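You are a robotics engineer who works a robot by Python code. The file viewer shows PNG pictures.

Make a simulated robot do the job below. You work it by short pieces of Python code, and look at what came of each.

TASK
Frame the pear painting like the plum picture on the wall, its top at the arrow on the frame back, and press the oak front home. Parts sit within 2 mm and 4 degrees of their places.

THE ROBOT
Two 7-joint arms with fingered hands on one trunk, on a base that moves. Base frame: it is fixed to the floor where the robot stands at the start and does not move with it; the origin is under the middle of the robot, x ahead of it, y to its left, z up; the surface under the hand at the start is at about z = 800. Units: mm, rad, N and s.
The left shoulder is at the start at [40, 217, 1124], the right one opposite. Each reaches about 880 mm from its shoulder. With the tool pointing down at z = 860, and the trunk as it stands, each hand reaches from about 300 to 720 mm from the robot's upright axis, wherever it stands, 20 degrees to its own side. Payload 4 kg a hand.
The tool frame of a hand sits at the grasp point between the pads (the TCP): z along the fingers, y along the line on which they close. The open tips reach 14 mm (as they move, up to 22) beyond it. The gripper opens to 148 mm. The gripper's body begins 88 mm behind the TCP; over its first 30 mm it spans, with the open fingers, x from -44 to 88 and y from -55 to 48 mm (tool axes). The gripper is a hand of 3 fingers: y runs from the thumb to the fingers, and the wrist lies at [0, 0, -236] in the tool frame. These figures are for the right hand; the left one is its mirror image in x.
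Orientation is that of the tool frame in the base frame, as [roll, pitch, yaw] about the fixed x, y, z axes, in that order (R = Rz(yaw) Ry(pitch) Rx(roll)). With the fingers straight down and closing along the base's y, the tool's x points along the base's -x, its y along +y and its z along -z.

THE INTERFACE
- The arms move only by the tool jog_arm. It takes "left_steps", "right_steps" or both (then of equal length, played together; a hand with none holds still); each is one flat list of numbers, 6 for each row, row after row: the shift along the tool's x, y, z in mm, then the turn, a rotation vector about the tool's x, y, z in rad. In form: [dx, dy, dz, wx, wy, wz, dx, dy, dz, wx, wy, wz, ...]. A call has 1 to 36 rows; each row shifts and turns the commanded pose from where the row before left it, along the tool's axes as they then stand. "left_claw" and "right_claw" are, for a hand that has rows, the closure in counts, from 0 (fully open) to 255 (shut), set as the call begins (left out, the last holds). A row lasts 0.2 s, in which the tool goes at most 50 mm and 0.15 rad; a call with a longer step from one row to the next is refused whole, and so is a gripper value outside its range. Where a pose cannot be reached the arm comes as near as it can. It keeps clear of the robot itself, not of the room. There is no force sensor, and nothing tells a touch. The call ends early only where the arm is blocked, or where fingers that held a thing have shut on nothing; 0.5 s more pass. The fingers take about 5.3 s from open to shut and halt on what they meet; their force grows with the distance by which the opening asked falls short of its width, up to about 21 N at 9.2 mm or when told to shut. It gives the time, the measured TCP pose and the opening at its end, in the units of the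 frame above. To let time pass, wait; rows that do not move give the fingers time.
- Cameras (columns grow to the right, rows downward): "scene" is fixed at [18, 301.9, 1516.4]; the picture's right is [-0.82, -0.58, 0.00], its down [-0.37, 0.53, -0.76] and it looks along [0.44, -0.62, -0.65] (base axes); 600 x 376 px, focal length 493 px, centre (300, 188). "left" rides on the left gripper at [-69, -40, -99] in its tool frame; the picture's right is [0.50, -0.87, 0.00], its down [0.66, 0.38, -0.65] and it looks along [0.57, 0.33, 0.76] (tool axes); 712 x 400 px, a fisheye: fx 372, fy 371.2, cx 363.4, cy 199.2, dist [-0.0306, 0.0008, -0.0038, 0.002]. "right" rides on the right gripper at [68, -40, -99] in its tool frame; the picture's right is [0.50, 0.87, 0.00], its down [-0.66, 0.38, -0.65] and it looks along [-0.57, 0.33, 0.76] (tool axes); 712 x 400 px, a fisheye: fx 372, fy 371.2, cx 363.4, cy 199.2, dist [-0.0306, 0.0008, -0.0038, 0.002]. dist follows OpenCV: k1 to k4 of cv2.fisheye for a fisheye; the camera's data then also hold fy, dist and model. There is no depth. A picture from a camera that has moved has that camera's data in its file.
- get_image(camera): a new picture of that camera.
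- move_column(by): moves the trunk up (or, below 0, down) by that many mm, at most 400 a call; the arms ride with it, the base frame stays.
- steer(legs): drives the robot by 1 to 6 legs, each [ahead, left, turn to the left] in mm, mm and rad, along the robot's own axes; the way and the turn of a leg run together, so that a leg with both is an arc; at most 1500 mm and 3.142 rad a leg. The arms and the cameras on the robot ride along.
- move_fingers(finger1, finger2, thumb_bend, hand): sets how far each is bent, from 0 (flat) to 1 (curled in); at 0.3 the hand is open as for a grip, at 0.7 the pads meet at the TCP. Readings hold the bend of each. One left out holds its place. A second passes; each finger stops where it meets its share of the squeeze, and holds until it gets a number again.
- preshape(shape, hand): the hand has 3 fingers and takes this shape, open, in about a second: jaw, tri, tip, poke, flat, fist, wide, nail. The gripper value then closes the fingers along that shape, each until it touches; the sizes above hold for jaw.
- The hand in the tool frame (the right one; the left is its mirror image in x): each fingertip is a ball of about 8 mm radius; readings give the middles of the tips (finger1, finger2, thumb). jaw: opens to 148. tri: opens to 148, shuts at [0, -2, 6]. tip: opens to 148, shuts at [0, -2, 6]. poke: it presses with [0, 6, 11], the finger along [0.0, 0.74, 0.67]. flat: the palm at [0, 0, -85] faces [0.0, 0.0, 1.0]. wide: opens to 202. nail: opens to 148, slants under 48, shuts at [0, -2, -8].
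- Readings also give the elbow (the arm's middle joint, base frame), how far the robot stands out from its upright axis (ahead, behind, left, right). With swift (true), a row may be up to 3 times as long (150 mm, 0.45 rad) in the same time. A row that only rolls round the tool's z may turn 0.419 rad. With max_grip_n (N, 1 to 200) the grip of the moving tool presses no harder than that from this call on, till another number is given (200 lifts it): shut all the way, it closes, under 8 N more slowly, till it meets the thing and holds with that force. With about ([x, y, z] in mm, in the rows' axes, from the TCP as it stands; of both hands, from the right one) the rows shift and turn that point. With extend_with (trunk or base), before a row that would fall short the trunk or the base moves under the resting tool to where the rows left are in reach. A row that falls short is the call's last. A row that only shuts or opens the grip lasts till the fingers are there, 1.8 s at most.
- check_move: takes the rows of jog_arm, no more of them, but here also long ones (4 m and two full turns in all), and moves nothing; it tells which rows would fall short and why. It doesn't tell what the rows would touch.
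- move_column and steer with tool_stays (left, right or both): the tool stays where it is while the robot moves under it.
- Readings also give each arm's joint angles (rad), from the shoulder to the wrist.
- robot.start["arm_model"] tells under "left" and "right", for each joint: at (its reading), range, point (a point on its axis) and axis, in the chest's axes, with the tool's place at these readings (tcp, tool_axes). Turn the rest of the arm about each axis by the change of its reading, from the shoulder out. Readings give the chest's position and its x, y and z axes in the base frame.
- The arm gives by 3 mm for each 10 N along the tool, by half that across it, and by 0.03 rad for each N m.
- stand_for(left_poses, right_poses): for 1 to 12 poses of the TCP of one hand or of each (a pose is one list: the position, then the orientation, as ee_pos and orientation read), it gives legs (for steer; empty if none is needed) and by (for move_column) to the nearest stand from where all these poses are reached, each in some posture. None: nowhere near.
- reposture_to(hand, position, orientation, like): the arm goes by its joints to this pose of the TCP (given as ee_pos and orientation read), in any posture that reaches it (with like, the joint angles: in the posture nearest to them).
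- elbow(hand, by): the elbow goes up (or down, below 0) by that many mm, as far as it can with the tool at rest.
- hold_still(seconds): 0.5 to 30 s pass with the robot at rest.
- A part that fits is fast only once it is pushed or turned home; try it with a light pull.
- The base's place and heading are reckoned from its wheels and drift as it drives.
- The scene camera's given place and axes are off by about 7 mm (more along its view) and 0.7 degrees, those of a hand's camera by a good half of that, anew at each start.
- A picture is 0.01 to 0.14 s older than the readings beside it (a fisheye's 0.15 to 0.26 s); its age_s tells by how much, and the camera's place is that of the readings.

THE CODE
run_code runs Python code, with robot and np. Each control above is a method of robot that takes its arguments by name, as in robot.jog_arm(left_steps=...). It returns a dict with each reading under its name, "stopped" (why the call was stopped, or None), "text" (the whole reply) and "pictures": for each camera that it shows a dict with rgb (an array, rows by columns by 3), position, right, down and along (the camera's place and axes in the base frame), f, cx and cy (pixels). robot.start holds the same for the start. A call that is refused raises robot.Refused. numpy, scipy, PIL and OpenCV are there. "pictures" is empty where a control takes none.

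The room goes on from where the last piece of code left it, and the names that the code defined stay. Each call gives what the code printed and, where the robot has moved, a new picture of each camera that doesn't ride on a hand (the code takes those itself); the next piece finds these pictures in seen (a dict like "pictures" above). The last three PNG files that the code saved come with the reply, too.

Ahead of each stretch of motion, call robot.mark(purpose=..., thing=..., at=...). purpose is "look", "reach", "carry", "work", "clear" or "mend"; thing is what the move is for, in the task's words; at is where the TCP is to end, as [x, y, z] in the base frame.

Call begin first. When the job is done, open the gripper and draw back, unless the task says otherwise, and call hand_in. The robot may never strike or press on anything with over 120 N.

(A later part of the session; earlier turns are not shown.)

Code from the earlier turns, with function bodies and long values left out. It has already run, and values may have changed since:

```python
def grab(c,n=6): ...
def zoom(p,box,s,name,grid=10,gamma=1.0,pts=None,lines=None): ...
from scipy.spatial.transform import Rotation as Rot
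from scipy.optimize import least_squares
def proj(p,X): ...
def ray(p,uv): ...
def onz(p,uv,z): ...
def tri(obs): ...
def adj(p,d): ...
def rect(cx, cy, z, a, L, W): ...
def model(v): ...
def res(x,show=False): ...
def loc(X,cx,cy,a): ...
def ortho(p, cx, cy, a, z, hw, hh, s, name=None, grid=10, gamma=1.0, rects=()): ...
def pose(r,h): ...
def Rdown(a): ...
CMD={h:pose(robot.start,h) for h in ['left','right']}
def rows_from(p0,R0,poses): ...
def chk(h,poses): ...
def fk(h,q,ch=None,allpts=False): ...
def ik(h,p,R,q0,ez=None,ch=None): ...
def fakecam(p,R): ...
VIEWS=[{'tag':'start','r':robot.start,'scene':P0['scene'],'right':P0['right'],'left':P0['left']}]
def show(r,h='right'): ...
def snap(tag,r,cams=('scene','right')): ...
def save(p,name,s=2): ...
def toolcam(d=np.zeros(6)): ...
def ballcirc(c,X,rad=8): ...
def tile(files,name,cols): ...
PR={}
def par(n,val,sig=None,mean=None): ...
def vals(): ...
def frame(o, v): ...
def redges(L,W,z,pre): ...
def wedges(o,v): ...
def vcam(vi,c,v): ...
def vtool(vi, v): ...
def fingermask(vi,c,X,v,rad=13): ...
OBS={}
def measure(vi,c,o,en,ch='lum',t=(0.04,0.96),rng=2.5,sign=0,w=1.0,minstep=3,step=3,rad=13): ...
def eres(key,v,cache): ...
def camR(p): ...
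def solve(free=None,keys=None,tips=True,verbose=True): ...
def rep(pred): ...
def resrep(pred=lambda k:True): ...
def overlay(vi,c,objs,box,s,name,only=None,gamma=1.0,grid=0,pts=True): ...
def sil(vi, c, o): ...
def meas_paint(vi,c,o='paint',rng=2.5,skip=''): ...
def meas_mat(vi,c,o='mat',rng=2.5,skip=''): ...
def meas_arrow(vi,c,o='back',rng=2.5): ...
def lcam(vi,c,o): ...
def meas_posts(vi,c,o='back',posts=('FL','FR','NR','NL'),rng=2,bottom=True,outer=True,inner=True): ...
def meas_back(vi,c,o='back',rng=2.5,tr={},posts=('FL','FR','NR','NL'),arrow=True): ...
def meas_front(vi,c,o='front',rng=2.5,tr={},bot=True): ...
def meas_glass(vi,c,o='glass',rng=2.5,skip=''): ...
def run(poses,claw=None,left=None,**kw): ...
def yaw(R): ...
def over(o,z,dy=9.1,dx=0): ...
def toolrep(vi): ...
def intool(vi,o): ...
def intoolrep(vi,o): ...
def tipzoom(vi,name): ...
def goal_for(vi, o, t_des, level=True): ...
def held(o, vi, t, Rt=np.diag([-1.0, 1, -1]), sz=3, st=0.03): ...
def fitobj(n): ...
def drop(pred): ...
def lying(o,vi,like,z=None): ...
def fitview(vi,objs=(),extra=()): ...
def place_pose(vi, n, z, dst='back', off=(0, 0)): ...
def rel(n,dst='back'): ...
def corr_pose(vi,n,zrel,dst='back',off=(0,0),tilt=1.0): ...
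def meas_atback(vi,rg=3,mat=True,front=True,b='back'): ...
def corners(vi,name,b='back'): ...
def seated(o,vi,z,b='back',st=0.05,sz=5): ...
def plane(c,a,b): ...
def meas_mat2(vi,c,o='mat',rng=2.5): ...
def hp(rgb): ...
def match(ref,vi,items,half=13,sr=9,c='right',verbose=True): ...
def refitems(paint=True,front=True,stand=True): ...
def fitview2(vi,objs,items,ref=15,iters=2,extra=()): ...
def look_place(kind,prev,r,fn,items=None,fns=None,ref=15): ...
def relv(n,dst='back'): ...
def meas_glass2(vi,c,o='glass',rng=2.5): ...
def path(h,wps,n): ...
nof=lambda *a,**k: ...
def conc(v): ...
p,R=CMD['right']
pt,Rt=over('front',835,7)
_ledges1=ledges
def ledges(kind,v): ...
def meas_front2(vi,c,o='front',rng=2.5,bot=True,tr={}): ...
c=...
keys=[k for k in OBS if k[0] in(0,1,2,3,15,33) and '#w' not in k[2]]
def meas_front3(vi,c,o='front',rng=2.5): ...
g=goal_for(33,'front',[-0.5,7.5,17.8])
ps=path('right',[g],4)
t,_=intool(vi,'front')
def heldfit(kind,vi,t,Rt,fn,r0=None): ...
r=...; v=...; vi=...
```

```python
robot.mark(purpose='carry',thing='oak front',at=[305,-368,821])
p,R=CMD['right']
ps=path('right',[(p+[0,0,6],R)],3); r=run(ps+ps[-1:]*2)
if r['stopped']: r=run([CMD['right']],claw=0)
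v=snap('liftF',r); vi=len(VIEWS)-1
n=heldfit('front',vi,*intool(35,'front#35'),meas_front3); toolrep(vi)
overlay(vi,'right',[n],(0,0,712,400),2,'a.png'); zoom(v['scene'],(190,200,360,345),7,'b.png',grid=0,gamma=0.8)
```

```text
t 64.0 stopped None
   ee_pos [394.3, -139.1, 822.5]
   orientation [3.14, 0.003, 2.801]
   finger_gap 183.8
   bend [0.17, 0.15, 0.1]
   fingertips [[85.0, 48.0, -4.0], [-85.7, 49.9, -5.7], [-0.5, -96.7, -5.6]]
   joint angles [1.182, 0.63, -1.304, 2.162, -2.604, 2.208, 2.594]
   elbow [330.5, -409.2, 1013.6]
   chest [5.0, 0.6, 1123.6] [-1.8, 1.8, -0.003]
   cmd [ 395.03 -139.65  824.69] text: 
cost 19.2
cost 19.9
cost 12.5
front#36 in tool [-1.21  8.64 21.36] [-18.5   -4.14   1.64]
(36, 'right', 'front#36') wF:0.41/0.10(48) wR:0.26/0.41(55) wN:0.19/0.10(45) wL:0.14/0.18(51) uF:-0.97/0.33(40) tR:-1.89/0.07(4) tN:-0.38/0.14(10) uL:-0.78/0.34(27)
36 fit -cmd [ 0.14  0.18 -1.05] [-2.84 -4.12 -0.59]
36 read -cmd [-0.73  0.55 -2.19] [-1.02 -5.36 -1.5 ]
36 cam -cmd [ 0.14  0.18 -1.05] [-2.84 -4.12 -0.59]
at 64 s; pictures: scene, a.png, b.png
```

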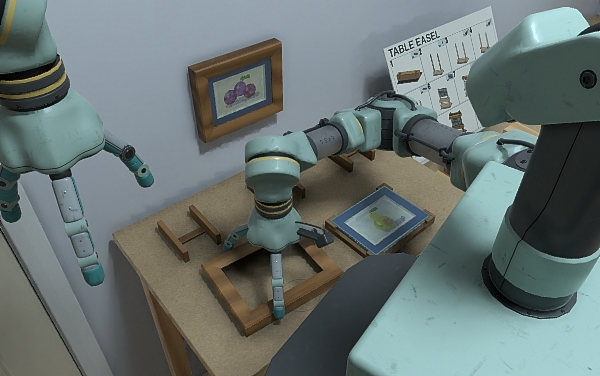

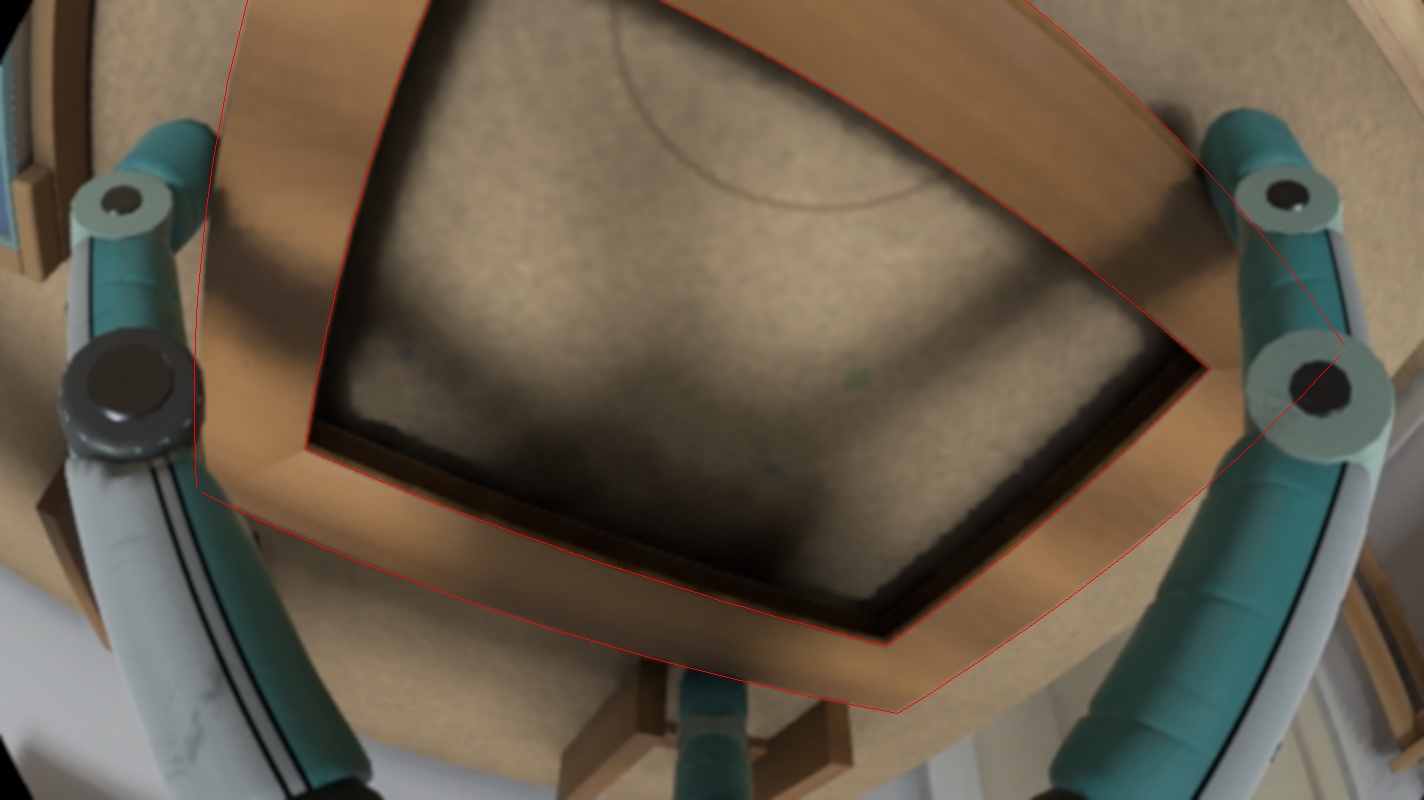

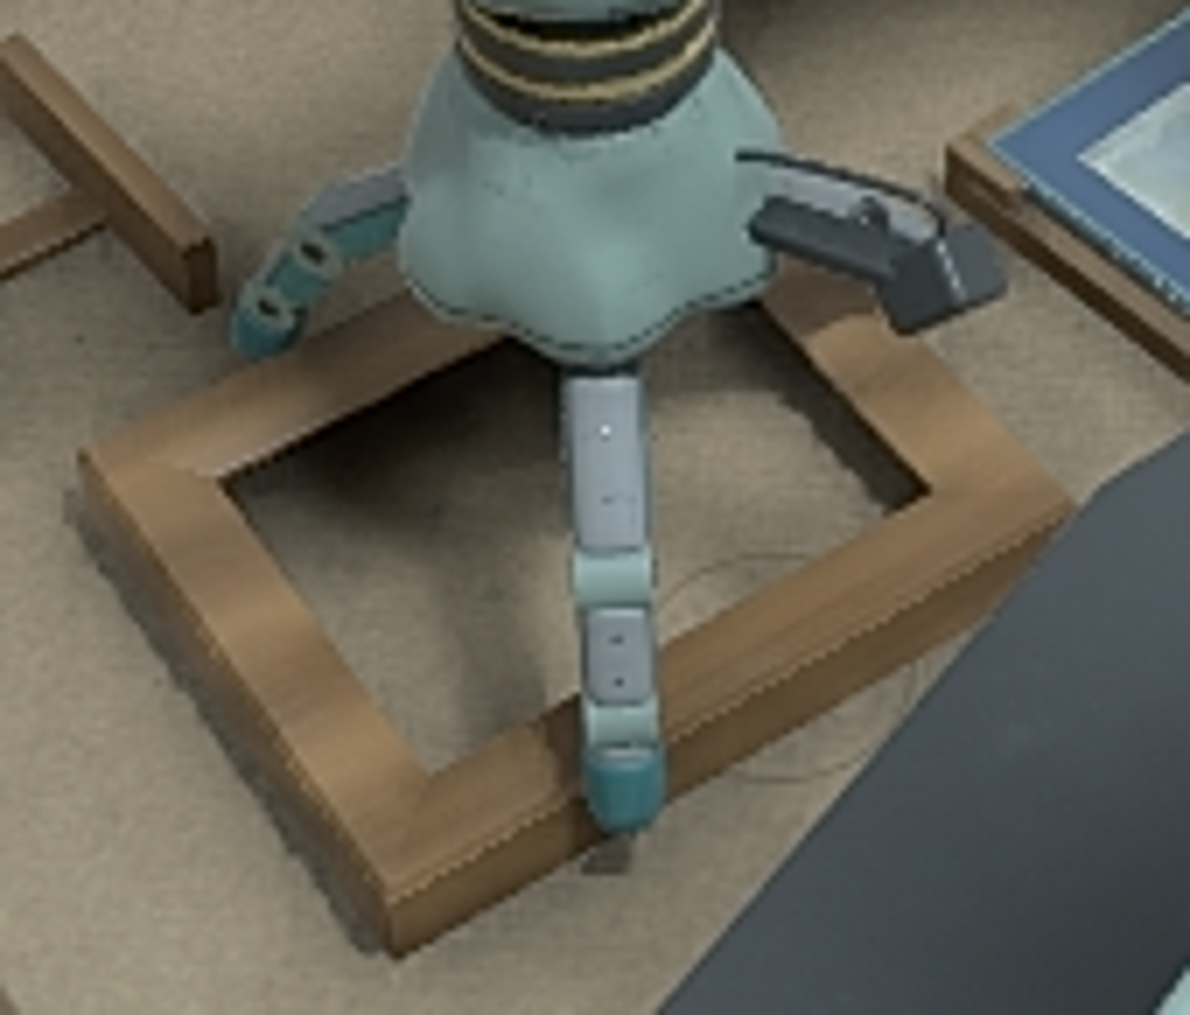

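```python
r=robot.hold_still(seconds=1.0); show(r)
if r['stopped'] or r['right_finger_gap']<178: r=run([CMD['right']],claw=0)
v=snap('liftF2',r); vi=len(VIEWS)-1
n=heldfit('front',vi,*intool(36,'front#36'),meas_front3); toolrep(vi)
overlay(vi,'right',[n],(0,0,712,400),2,'a.png'); zoom(v['scene'],(190,200,360,345),7,'b.png',grid=0,gamma=0.8)
```

```text
t 65.0 stopped None
   ee_pos [394.4, -139.1, 822.6]
   orientation [3.14, 0.003, 2.801]
   finger_gap 183.2
   bend [0.17, 0.15, 0.11]
   fingertips [[85.8, 48.5, -3.9], [-85.7, 49.9, -5.7], [-0.5, -96.7, -5.6]]
   joint angles [1.183, 0.63, -1.304, 2.162, -2.604, 2.208, 2.594]
   elbow [330.5, -409.2, 1013.6]
   chest [5.0, 0.6, 1123.7] [-1.8, 1.8, -0.003]
cost 19.5
cost 19.4
cost 12.9
front#37 in tool [-1.26  9.21 21.97] [-19.38  -1.6   -1.58]
(37, 'right', 'front#37') wF:0.42/0.10(50) wR:0.22/0.41(55) wN:0.16/0.16(46) wL:0.13/0.17(52) uF:-1.07/0.33(39) tR:-1.94/0.22(6) tN:-0.33/0.11(11) uL:-0.88/0.28(28)
37 fit -cmd [ 0.26  0.28 -1.03] [-2.94 -4.45 -0.49]
37 read -cmd [-0.63  0.55 -2.09] [-1.02 -5.36 -1.5 ]
37 cam -cmd [ 0.26  0.28 -1.03] [-2.94 -4.45 -0.49]
at 65 s; pictures: scene, a.png, b.png
```

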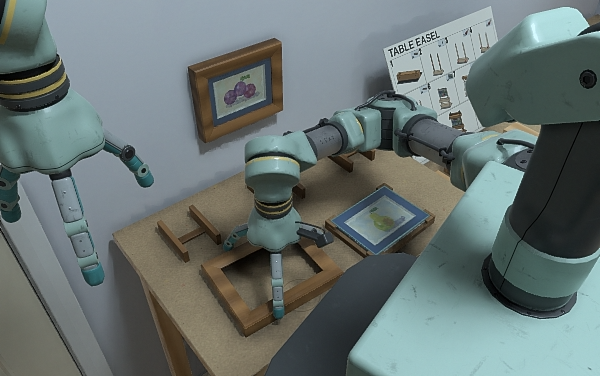

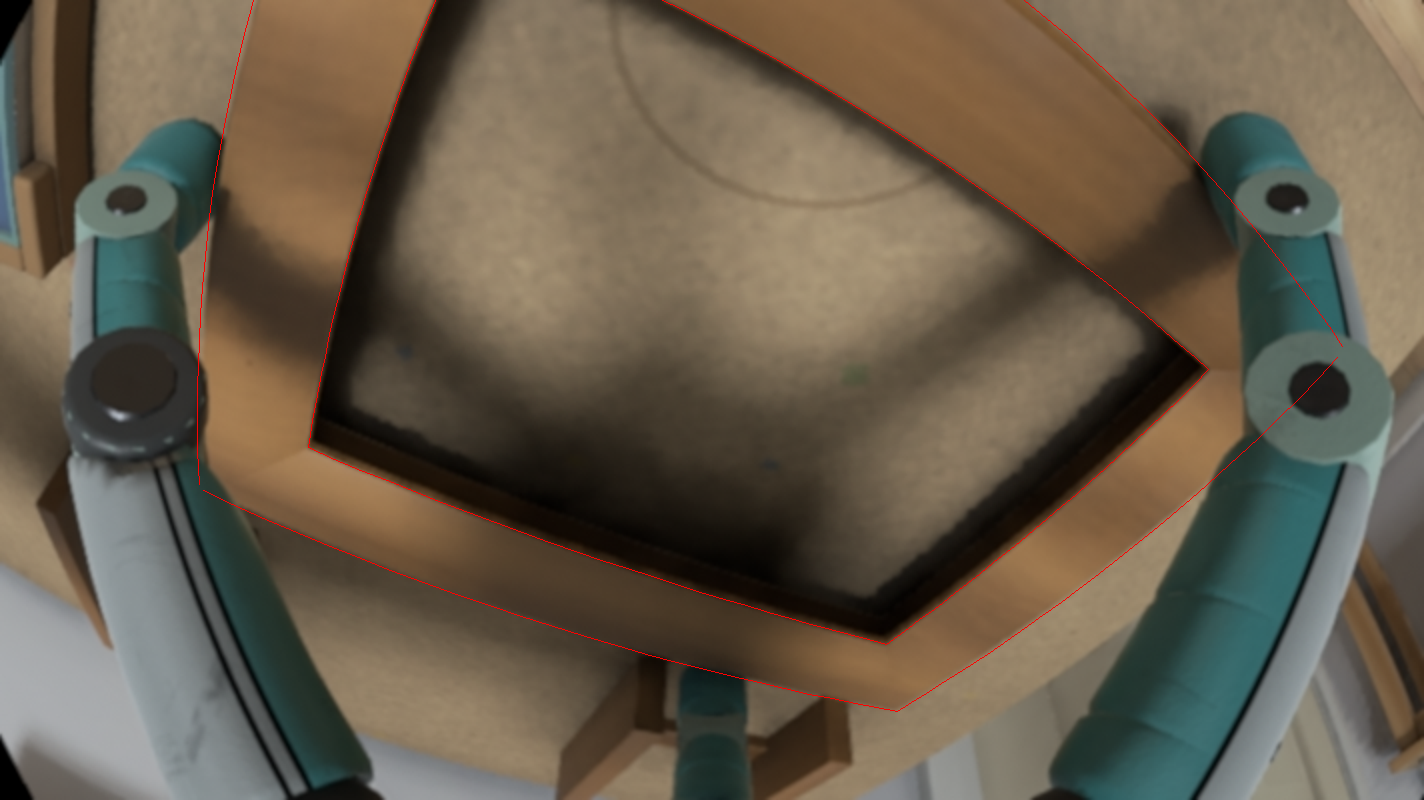

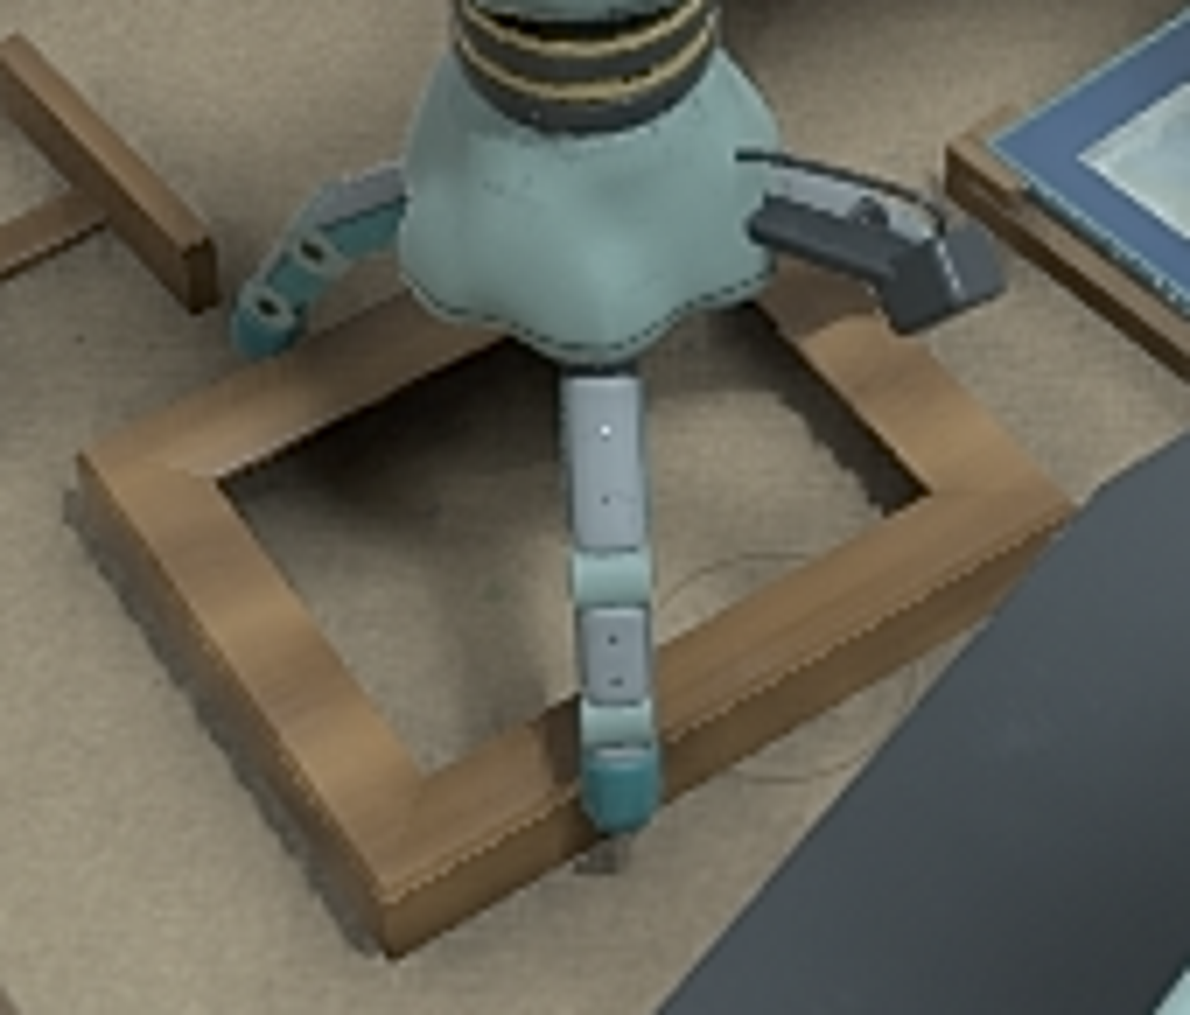

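```python
v=vals(); c=toolcam(np.array([v[f'right.m{i}'] for i in range(6)]))
def disc(vi,uh,us):
    p,R=vtool(vi,v); sc=vcam(vi,'scene',v)
    def f(x):
        r_,z,o=x; X1=np.array([.866*r_+.5*o,.5*r_-.866*o,z]); X2=np.array([-.866*r_+.5*o,.5*r_+.866*o,z])
        return np.r_[(proj(c,X1)[0]-uh)/2,(proj(sc,p+R@X2)[0]-us)/0.4]
    s=least_squares(f,[90,-25,10]); return s.x,s.cost
for vi_,a in [(35,[((647,98.5),(228.1,245.2)),((661,195),(234.8,237.4))]),(3,[((613.5,99),(239.5,155.7)),((632.5,190),(244.7,145.4))]),(2,[((669,100.7),(344.6,121.2)),((663,196),(356,111.5))]),(10,[((584,100.3),(243,166.5)),((619.5,187),(245,155.3))])]:
    t=np.array(VIEWS[vi_]['r']['right_fingertips'])[:2]; rt=np.hypot(t[:,0],t[:,1]).mean(); zt_=t[:,2].mean()
    d,e=disc(vi_,*a[0]); m,e2=disc(vi_,*a[1]); print(vi_,'tip',round(rt,1),round(zt_,1),'distal',d,round(e,1),'mid',m,round(e2,1),'splay',np.degrees(np.arctan2(rt-d[0],zt_-d[1])))
# refine the front's model on the close views
par('fL',200,0.2); par('fW',160,0.2); par('fiL',148,0.2); par('fiW',108,0.2)
for it in range(2):
    for vv in(33,34): meas_front3(vv,'right',rng=3)
    keys=[k for k in OBS if k[0] in(0,1,2,15,33,34) and k[2]=='front']
    solve(free=['fL','fW','fh','fc','fiL','fiW','fih','front.x','front.y','front.a']+[f'v{a}right.{i}' for a in(33,34) for i in range(6)],keys=keys,tips=False)
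rep(lambda k:k.startswith('f') and '#' not in k); resrep(lambda k:k in keys); toolrep(34); intoolrep(34,'front')
for vv in(35,36,37):
    n=f'front#{vv}'
    for rg in(3,2): meas_front3(vv,'right',n,rng=rg); fitobj(n)
    intoolrep(vv,n)
zoom(VIEWS[35]['right'],(20,40,140,140),8,'/tmp/t/1.bmp',grid=0,gamma=0.8); zoom(VIEWS[35]['scene'],(215,225,255,260),22,'/tmp/t/2.bmp',grid=0,gamma=0.7); tile(['/tmp/t/1.bmp','/tmp/t/2.bmp'],'a.png',2)
zoom(VIEWS[35]['right'],(130,160,630,345),3,'b.png',grid=0,gamma=0.4)
```

```text
35 tip 99.2 -5.4 distal [ 89.87 -28.57  11.73] 0.2 mid [ 73.67 -56.15  11.73] 0.0 splay 22.02636134346151
3 tip 90.9 1.2 distal [ 87.06 -14.98   5.02] 1.0 mid [ 60.83 -65.33  28.88] 0.1 splay 13.26949638787274
2 tip 110.8 -11.4 distal [ 98.91 -27.48   6.7 ] 0.1 mid [ 78.48 -51.12   3.64] 0.3 splay 36.51257630433955
10 tip 75.3 6.2 distal [ 78.75 -10.43   5.45] 0.3 mid [ 59.98 -62.65  27.58] 1.1 splay -11.878050202311265
cost 41.2
cost 35.8
front.x=396.51±0.11, front.y=-133.12±0.12, front.a=-0.3366±0.0016, fL=200.09±0.16, fW=160.10±0.14, fh=24.04±0.19, fiL=148.06±0.14, fiW=107.98±0.12, fih=21.31±0.15, fc=2.72±0.39
(0, 'scene', 'front') wF:-0.21/0.15(22) wR:-0.29/0.08(14) wN:-0.07/0.05(24) wL:0.13/0.06(15) tF:0.10/0.10(30) tR:-0.32/0.04(21) bN:0.16/0.05(26)
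(0, 'right', 'front') wF:0.08/0.07(19) wR:-0.07/0.12(19) wL:-0.18/0.09(4) tF:-0.47/0.11(26) bR:0.36/0.07(28) uL:0.11/0.05(4)
(1, 'right', 'front') wF:0.12/0.09(19) wR:-0.10/0.11(21) wN:-0.02/0.07(20) wL:-0.16/0.25(18) tF:-0.39/0.16(26) bR:0.31/0.08(32) tN:-0.06/0.13(27) uL:0.18/0.10(25)
(2, 'right', 'front') wF:0.13/0.07(4) wR:-0.12/0.10(10) tF:-0.41/0.10(11) bR:0.50/0.05(34)
(0, 'left', 'front') wR:-0.35/0.07(13) wN:-0.31/0.10(35) wL:0.07/0.09(17) tR:0.10/0.10(19) tN:0.27/0.33(46) tL:0.30/0.17(25)
(33, 'right', 'front') wF:0.14/1.24(53) wR:0.13/0.25(52) wN:-0.02/0.09(46) wL:-0.03/0.18(60) uF:0.29/0.38(52) tR:-0.30/0.40(36) tN:0.03/0.15(18) uL:0.17/0.19(47)
(15, 'right', 'front') uF:0.87/0.08(5) bR:0.39/0.07(24) tN:0.04/0.17(22) wN:0.11/0.07(7) uL:0.48/0.42(15) wL:0.28/0.24(5) tR:0.16/0.12(15)
(34, 'right', 'front') wF:0.17/0.11(44) wR:0.15/0.40(54) wN:0.00/0.10(48) wL:-0.04/0.17(60) uF:-0.03/0.41(42) tR:-0.52/0.13(17) tN:0.08/0.05(14) uL:-0.09/0.43(35)
34 fit -cmd [-1.   -0.16 -1.62] [-2.02 -2.88 -1.46]
34 read -cmd [-0.63  0.55 -1.69] [-1.02 -5.36 -1.5 ]
34 cam -cmd [ 0.34  0.16 -1.74] [-2.61 -4.14 -1.17]
front in tool [-0.08  7.14 18.74] [0.18 0.99 3.97]
cost 3.8
cost 3.8
front#35 in tool [-1.    6.72 19.46] [-1.71  0.71  3.87]
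cost 3.4
cost 3.6
front#36 in tool [-1.27  8.56 21.56] [-15.9   -2.66   2.86]
cost 3.2
cost 3.2
front#37 in tool [-1.3   9.13 22.15] [-17.16   0.23  -0.31]
at 65 s; pictures: a.png, b.png
```

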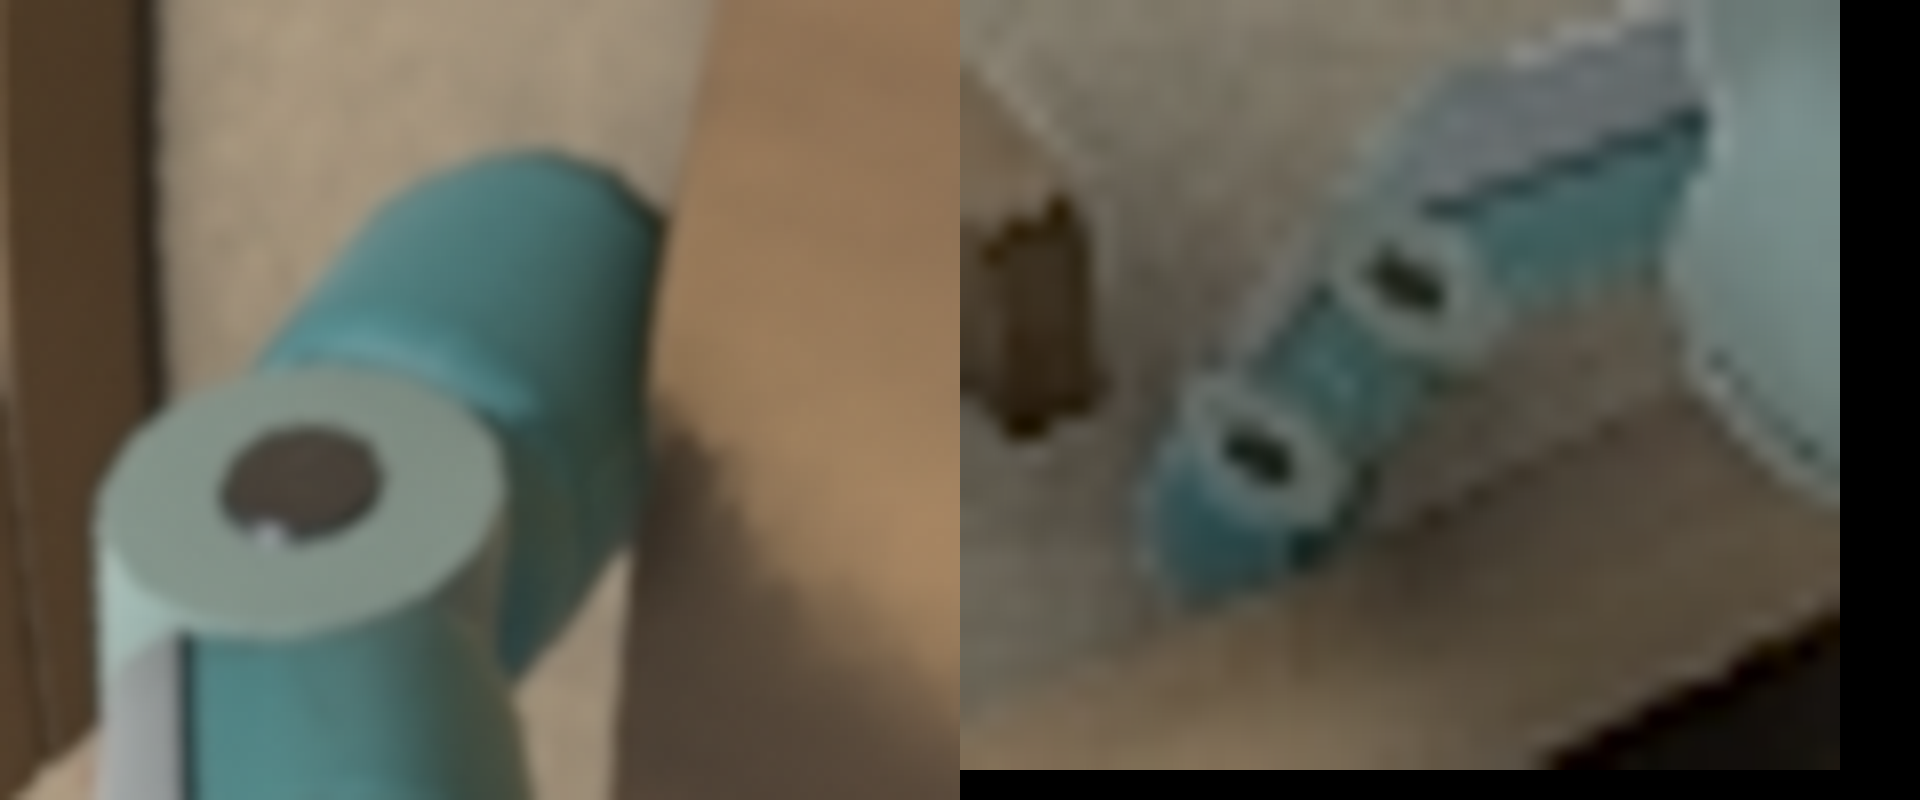

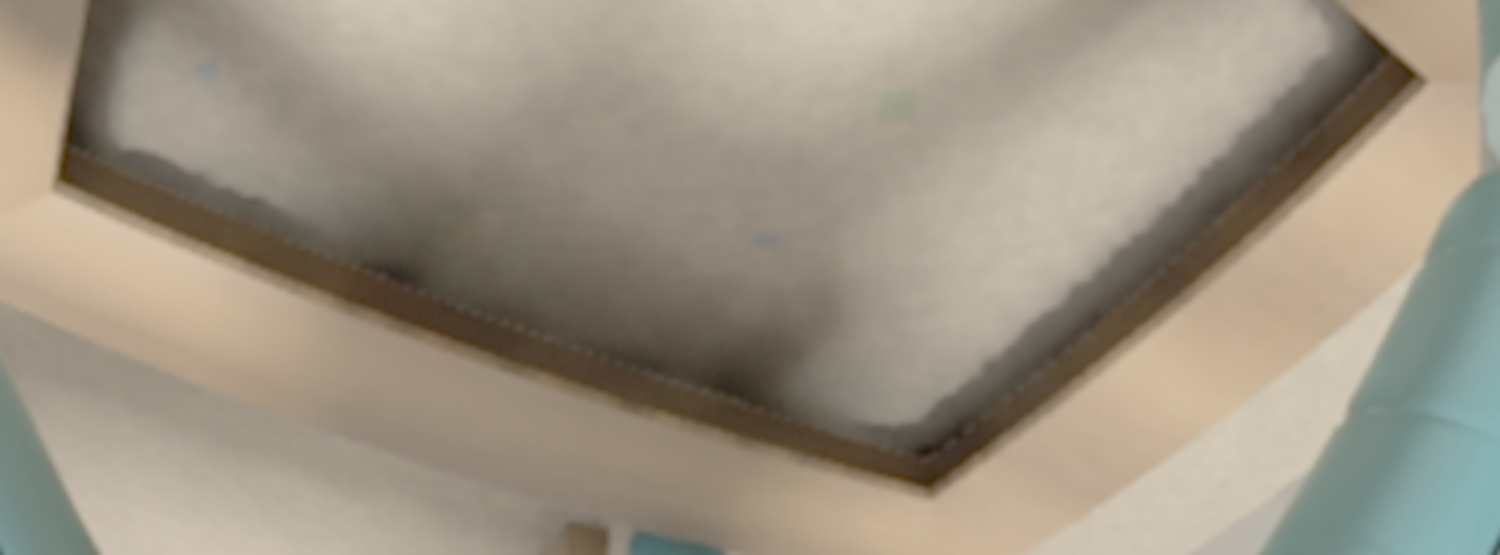

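```python
drop(lambda k:k[0] in(35,36))
robot.mark(purpose='mend',thing='oak front',at=[396,-138,816])
p,R=CMD['right']
r=run(path('right',[(p+[0,0,-4],R)],2))
R2=Rot.from_rotvec([0.001,0.002,0]).as_matrix()@R
ps=[CMD['right']]*2+path('right',[(p+R@[-0.4,1.0,0]+[0,0,-7.6],R2)],2); r=run(ps+ps[-1:]*2,claw=4,max_grip_n=20)
v=snap('regripF',r); vi=len(VIEWS)-1
n=heldfit('front',vi,np.array([-0.9,8,17.5]),np.diag([-1.,1,-1]),meas_front3); toolrep(vi)
t,_=intool(vi,n)
if abs(t[0]+0.8)<2.5 and abs(t[1]-8)<2.5 and abs(t[2]-17.3)<1.0:
    r=robot.move_fingers(finger1=0.35,finger2=0.35,thumb_bend=0.075,hand='right'); show(r); print(r['text'][:200])
    v=snap('gripF2',r); vi=len(VIEWS)-1
    n=heldfit('front',vi,t,np.diag([-1.,1,-1]),meas_front3)
overlay(vi,'right',[n],(0,0,712,400),2,'a.png')
```

```text
t 66.1 stopped None
   ee_pos [395.3, -138.7, 820.6]
   orientation [3.137, 0.001, 2.802]
   finger_gap 182.8
   bend [0.17, 0.15, 0.11]
   fingertips [[85.5, 49.8, -5.2], [-85.7, 49.9, -5.7], [-0.5, -96.7, -5.6]]
   joint angles [1.175, 0.634, -1.3, 2.161, -2.606, 2.199, 2.594]
   elbow [331.8, -410.3, 1014.5]
   chest [4.6, 0.8, 1123.7] [-1.8, 1.8, -0.003]
   cmd [ 395.03 -139.65  820.69] text: 
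t 68.2 stopped None
   ee_pos [395.3, -139.4, 816.2]
   orientation [-3.14, -0.003, 2.8]
   finger_gap 198.2
   bend [0.07, 0.06, 0.0]
   fingertips [[93.0, 53.7, -10.1], [-93.5, 54.2, -11.0], [0.2, -107.0, -12.2]]
   joint angles [1.169, 0.628, -1.309, 2.149, -2.609, 2.196, 2.588]
   elbow [331.0, -408.7, 1010.6]
   chest [4.9, 0.7, 1123.7] [-1.8, 1.8, -0.003]
   cmd [ 395.74 -138.84  817.09] text: 
cost 16.1
cost 15.0
cost 3.3
front#38 in tool [-0.6   9.19 17.91] [ 1.48 -4.43  1.21]
(38, 'right', 'front#38') wF:0.12/0.08(55) wR:0.15/0.37(55) wN:0.02/0.11(49) wL:-0.03/0.16(56) uF:-0.05/0.28(43) tR:-0.52/0.25(16) tN:0.09/0.10(14) uL:-0.11/0.12(28)
38 fit -cmd [-0.15  0.04 -0.7 ] [-4.06 -0.38 -0.56]
38 read -cmd [-0.44 -0.56 -0.89] [-3.03 -0.64 -2.49]
38 cam -cmd [-0.15  0.04 -0.7 ] [-4.06 -0.38 -0.56]
t 69.3 stopped None
   ee_pos [396.7, -137.6, 817.3]
   orientation [3.14, 0.0, 2.802]
   finger_gap 162.9
   bend [0.15, 0.15, 0.09]
   fingertips [[87.5, 47.9, -3.4], [-87.3, 47.8, -4.4], [0.3, -107.4, -10.4]]
   joint angles [1.169, 0.628, -1.304, 2.15, -2.608, 2.194, 2.59]
   elbow [331.0, -408.7, 1010.6]
   chest [4.7, 1.0, 1123.7] [-1.8, 1.8, -0.003]
time_s: 69.3
left_ee_pos: [435.2, 128.9, 1137.1]
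left_orientation: [-3.137, 0.0, -3.14]
left_finger_gap: 147.9
left_shape: jaw
left_bend: [0.3, 0.3, 0.3]
left_fingertips: [[-71.4, 41.2, 5.4], [71.0, 4
cost 22.0
cost 14.2
cost 4.1
front#39 in tool [-0.5   6.13 18.4 ] [-2.52 -4.11  0.74]
(39, 'right', 'front#39') wF:0.09/0.09(48) wR:0.17/0.43(54) wN:0.00/0.08(44) wL:0.02/0.16(51) uF:-0.07/0.47(39) tR:-0.55/0.14(13) tN:0.10/0.08(10) uL:-0.05/0.32(27)
at 69 s; pictures: scene, a.png
```

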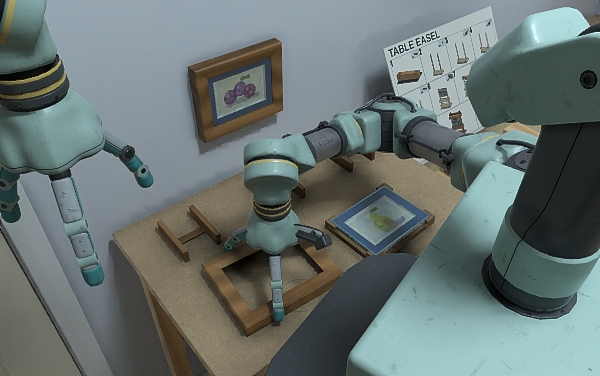

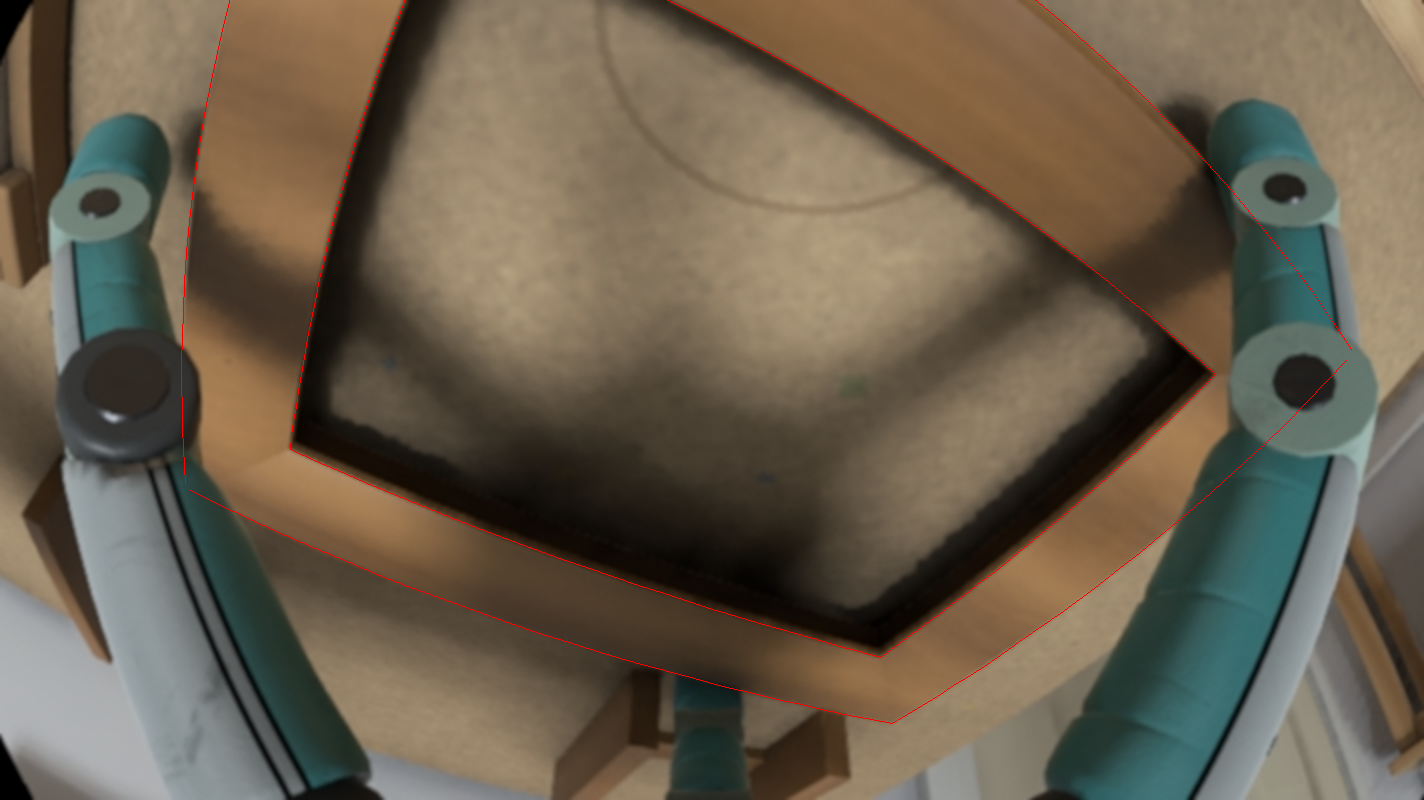

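```python
r=robot.move_fingers(thumb_bend=0.172,hand='right'); show(r)
v=snap('gripF3',r); vi=len(VIEWS)-1
n=heldfit('front',vi,*intool(39,'front#39'),meas_front3)
overlay(vi,'right',[n],(0,0,712,400),2,'a.png'); ip=intool(vi,n)
gap=-r['right_fingertips'][2][1]+ip[0][1]-100; print('thumb centre to side',gap)
if gap<8.3:
    robot.mark(purpose='carry',thing='oak front',at=[305,-368,821])
    p,R=CMD['right']
    ps=path('right',[(p+[0,0,6],R)],3); r=run(ps+ps[-1:]*3)
    v=snap('liftF3',r); vi=len(VIEWS)-1
    n=heldfit('front',vi,*ip,meas_front3); toolrep(vi)
    overlay(vi,'right',[n],(0,0,712,400),2,'b.png'); zoom(v['scene'],(190,200,360,345),7,'c.png',grid=0,gamma=0.8)
```

```text
t 70.1 stopped None
   ee_pos [394.8, -140.5, 817.4]
   orientation [-3.134, -0.001, 2.801]
   finger_gap 157.3
   bend [0.15, 0.14, 0.07]
   fingertips [[86.7, 49.7, -5.4], [-88.0, 48.8, -5.4], [-0.3, -99.7, -4.0]]
   joint angles [1.175, 0.627, -1.311, 2.149, -2.608, 2.201, 2.588]
   elbow [332.1, -407.4, 1010.0]
   chest [4.4, 0.6, 1123.7] [-1.8, 1.8, -0.003]
cost 17.5
cost 16.5
cost 3.9
front#40 in tool [-0.86  7.78 18.78] [ 3.52 -4.68  2.18]
(40, 'right', 'front#40') wF:0.12/0.10(48) wR:0.19/0.48(54) wN:-0.03/0.11(44) wL:-0.06/0.15(48) uF:-0.07/0.36(40) tR:-0.54/0.06(6) tN:0.15/0.08(10) uL:-0.04/0.35(25)
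thumb centre to side 7.480212915283957
t 71.8 stopped None
   ee_pos [396.7, -140.1, 821.6]
   orientation [3.141, -0.001, 2.803]
   finger_gap 154.1
   bend [0.16, 0.15, 0.09]
   fingertips [[86.7, 47.7, -4.5], [-85.4, 49.1, -4.9], [0.0, -97.5, -2.3]]
   joint angles [1.182, 0.628, -1.302, 2.154, -2.601, 2.206, 2.588]
   elbow [330.6, -410.3, 1014.5]
   chest [4.9, 0.7, 1123.7] [-1.8, 1.8, -0.003]
   cmd [ 395.74 -138.84  823.09] text: 
cost 2.1
cost 16.2
cost 4.6
front#41 in tool [-0.64 10.32 23.19] [ 0.95 -1.5   1.25]
(41, 'right', 'front#41') wF:0.09/0.09(44) wR:0.16/0.41(54) wN:-0.01/0.13(44) wL:-0.01/0.15(48) uF:-0.05/0.31(41) tR:-0.78/0.11(7) tN:0.14/0.08(10) uL:-0.06/0.19(25)
41 fit -cmd [ 0.51 -0.36 -1.09] [-4.83 -1.96 -0.9 ]
41 read -cmd [ 0.96 -1.26 -1.49] [-1.63 -3.26  0.5 ]
41 cam -cmd [ 0.51 -0.36 -1.09] [-4.83 -1.96 -0.9 ]
at 72 s; pictures: scene, a.png, b.png, c.png
```

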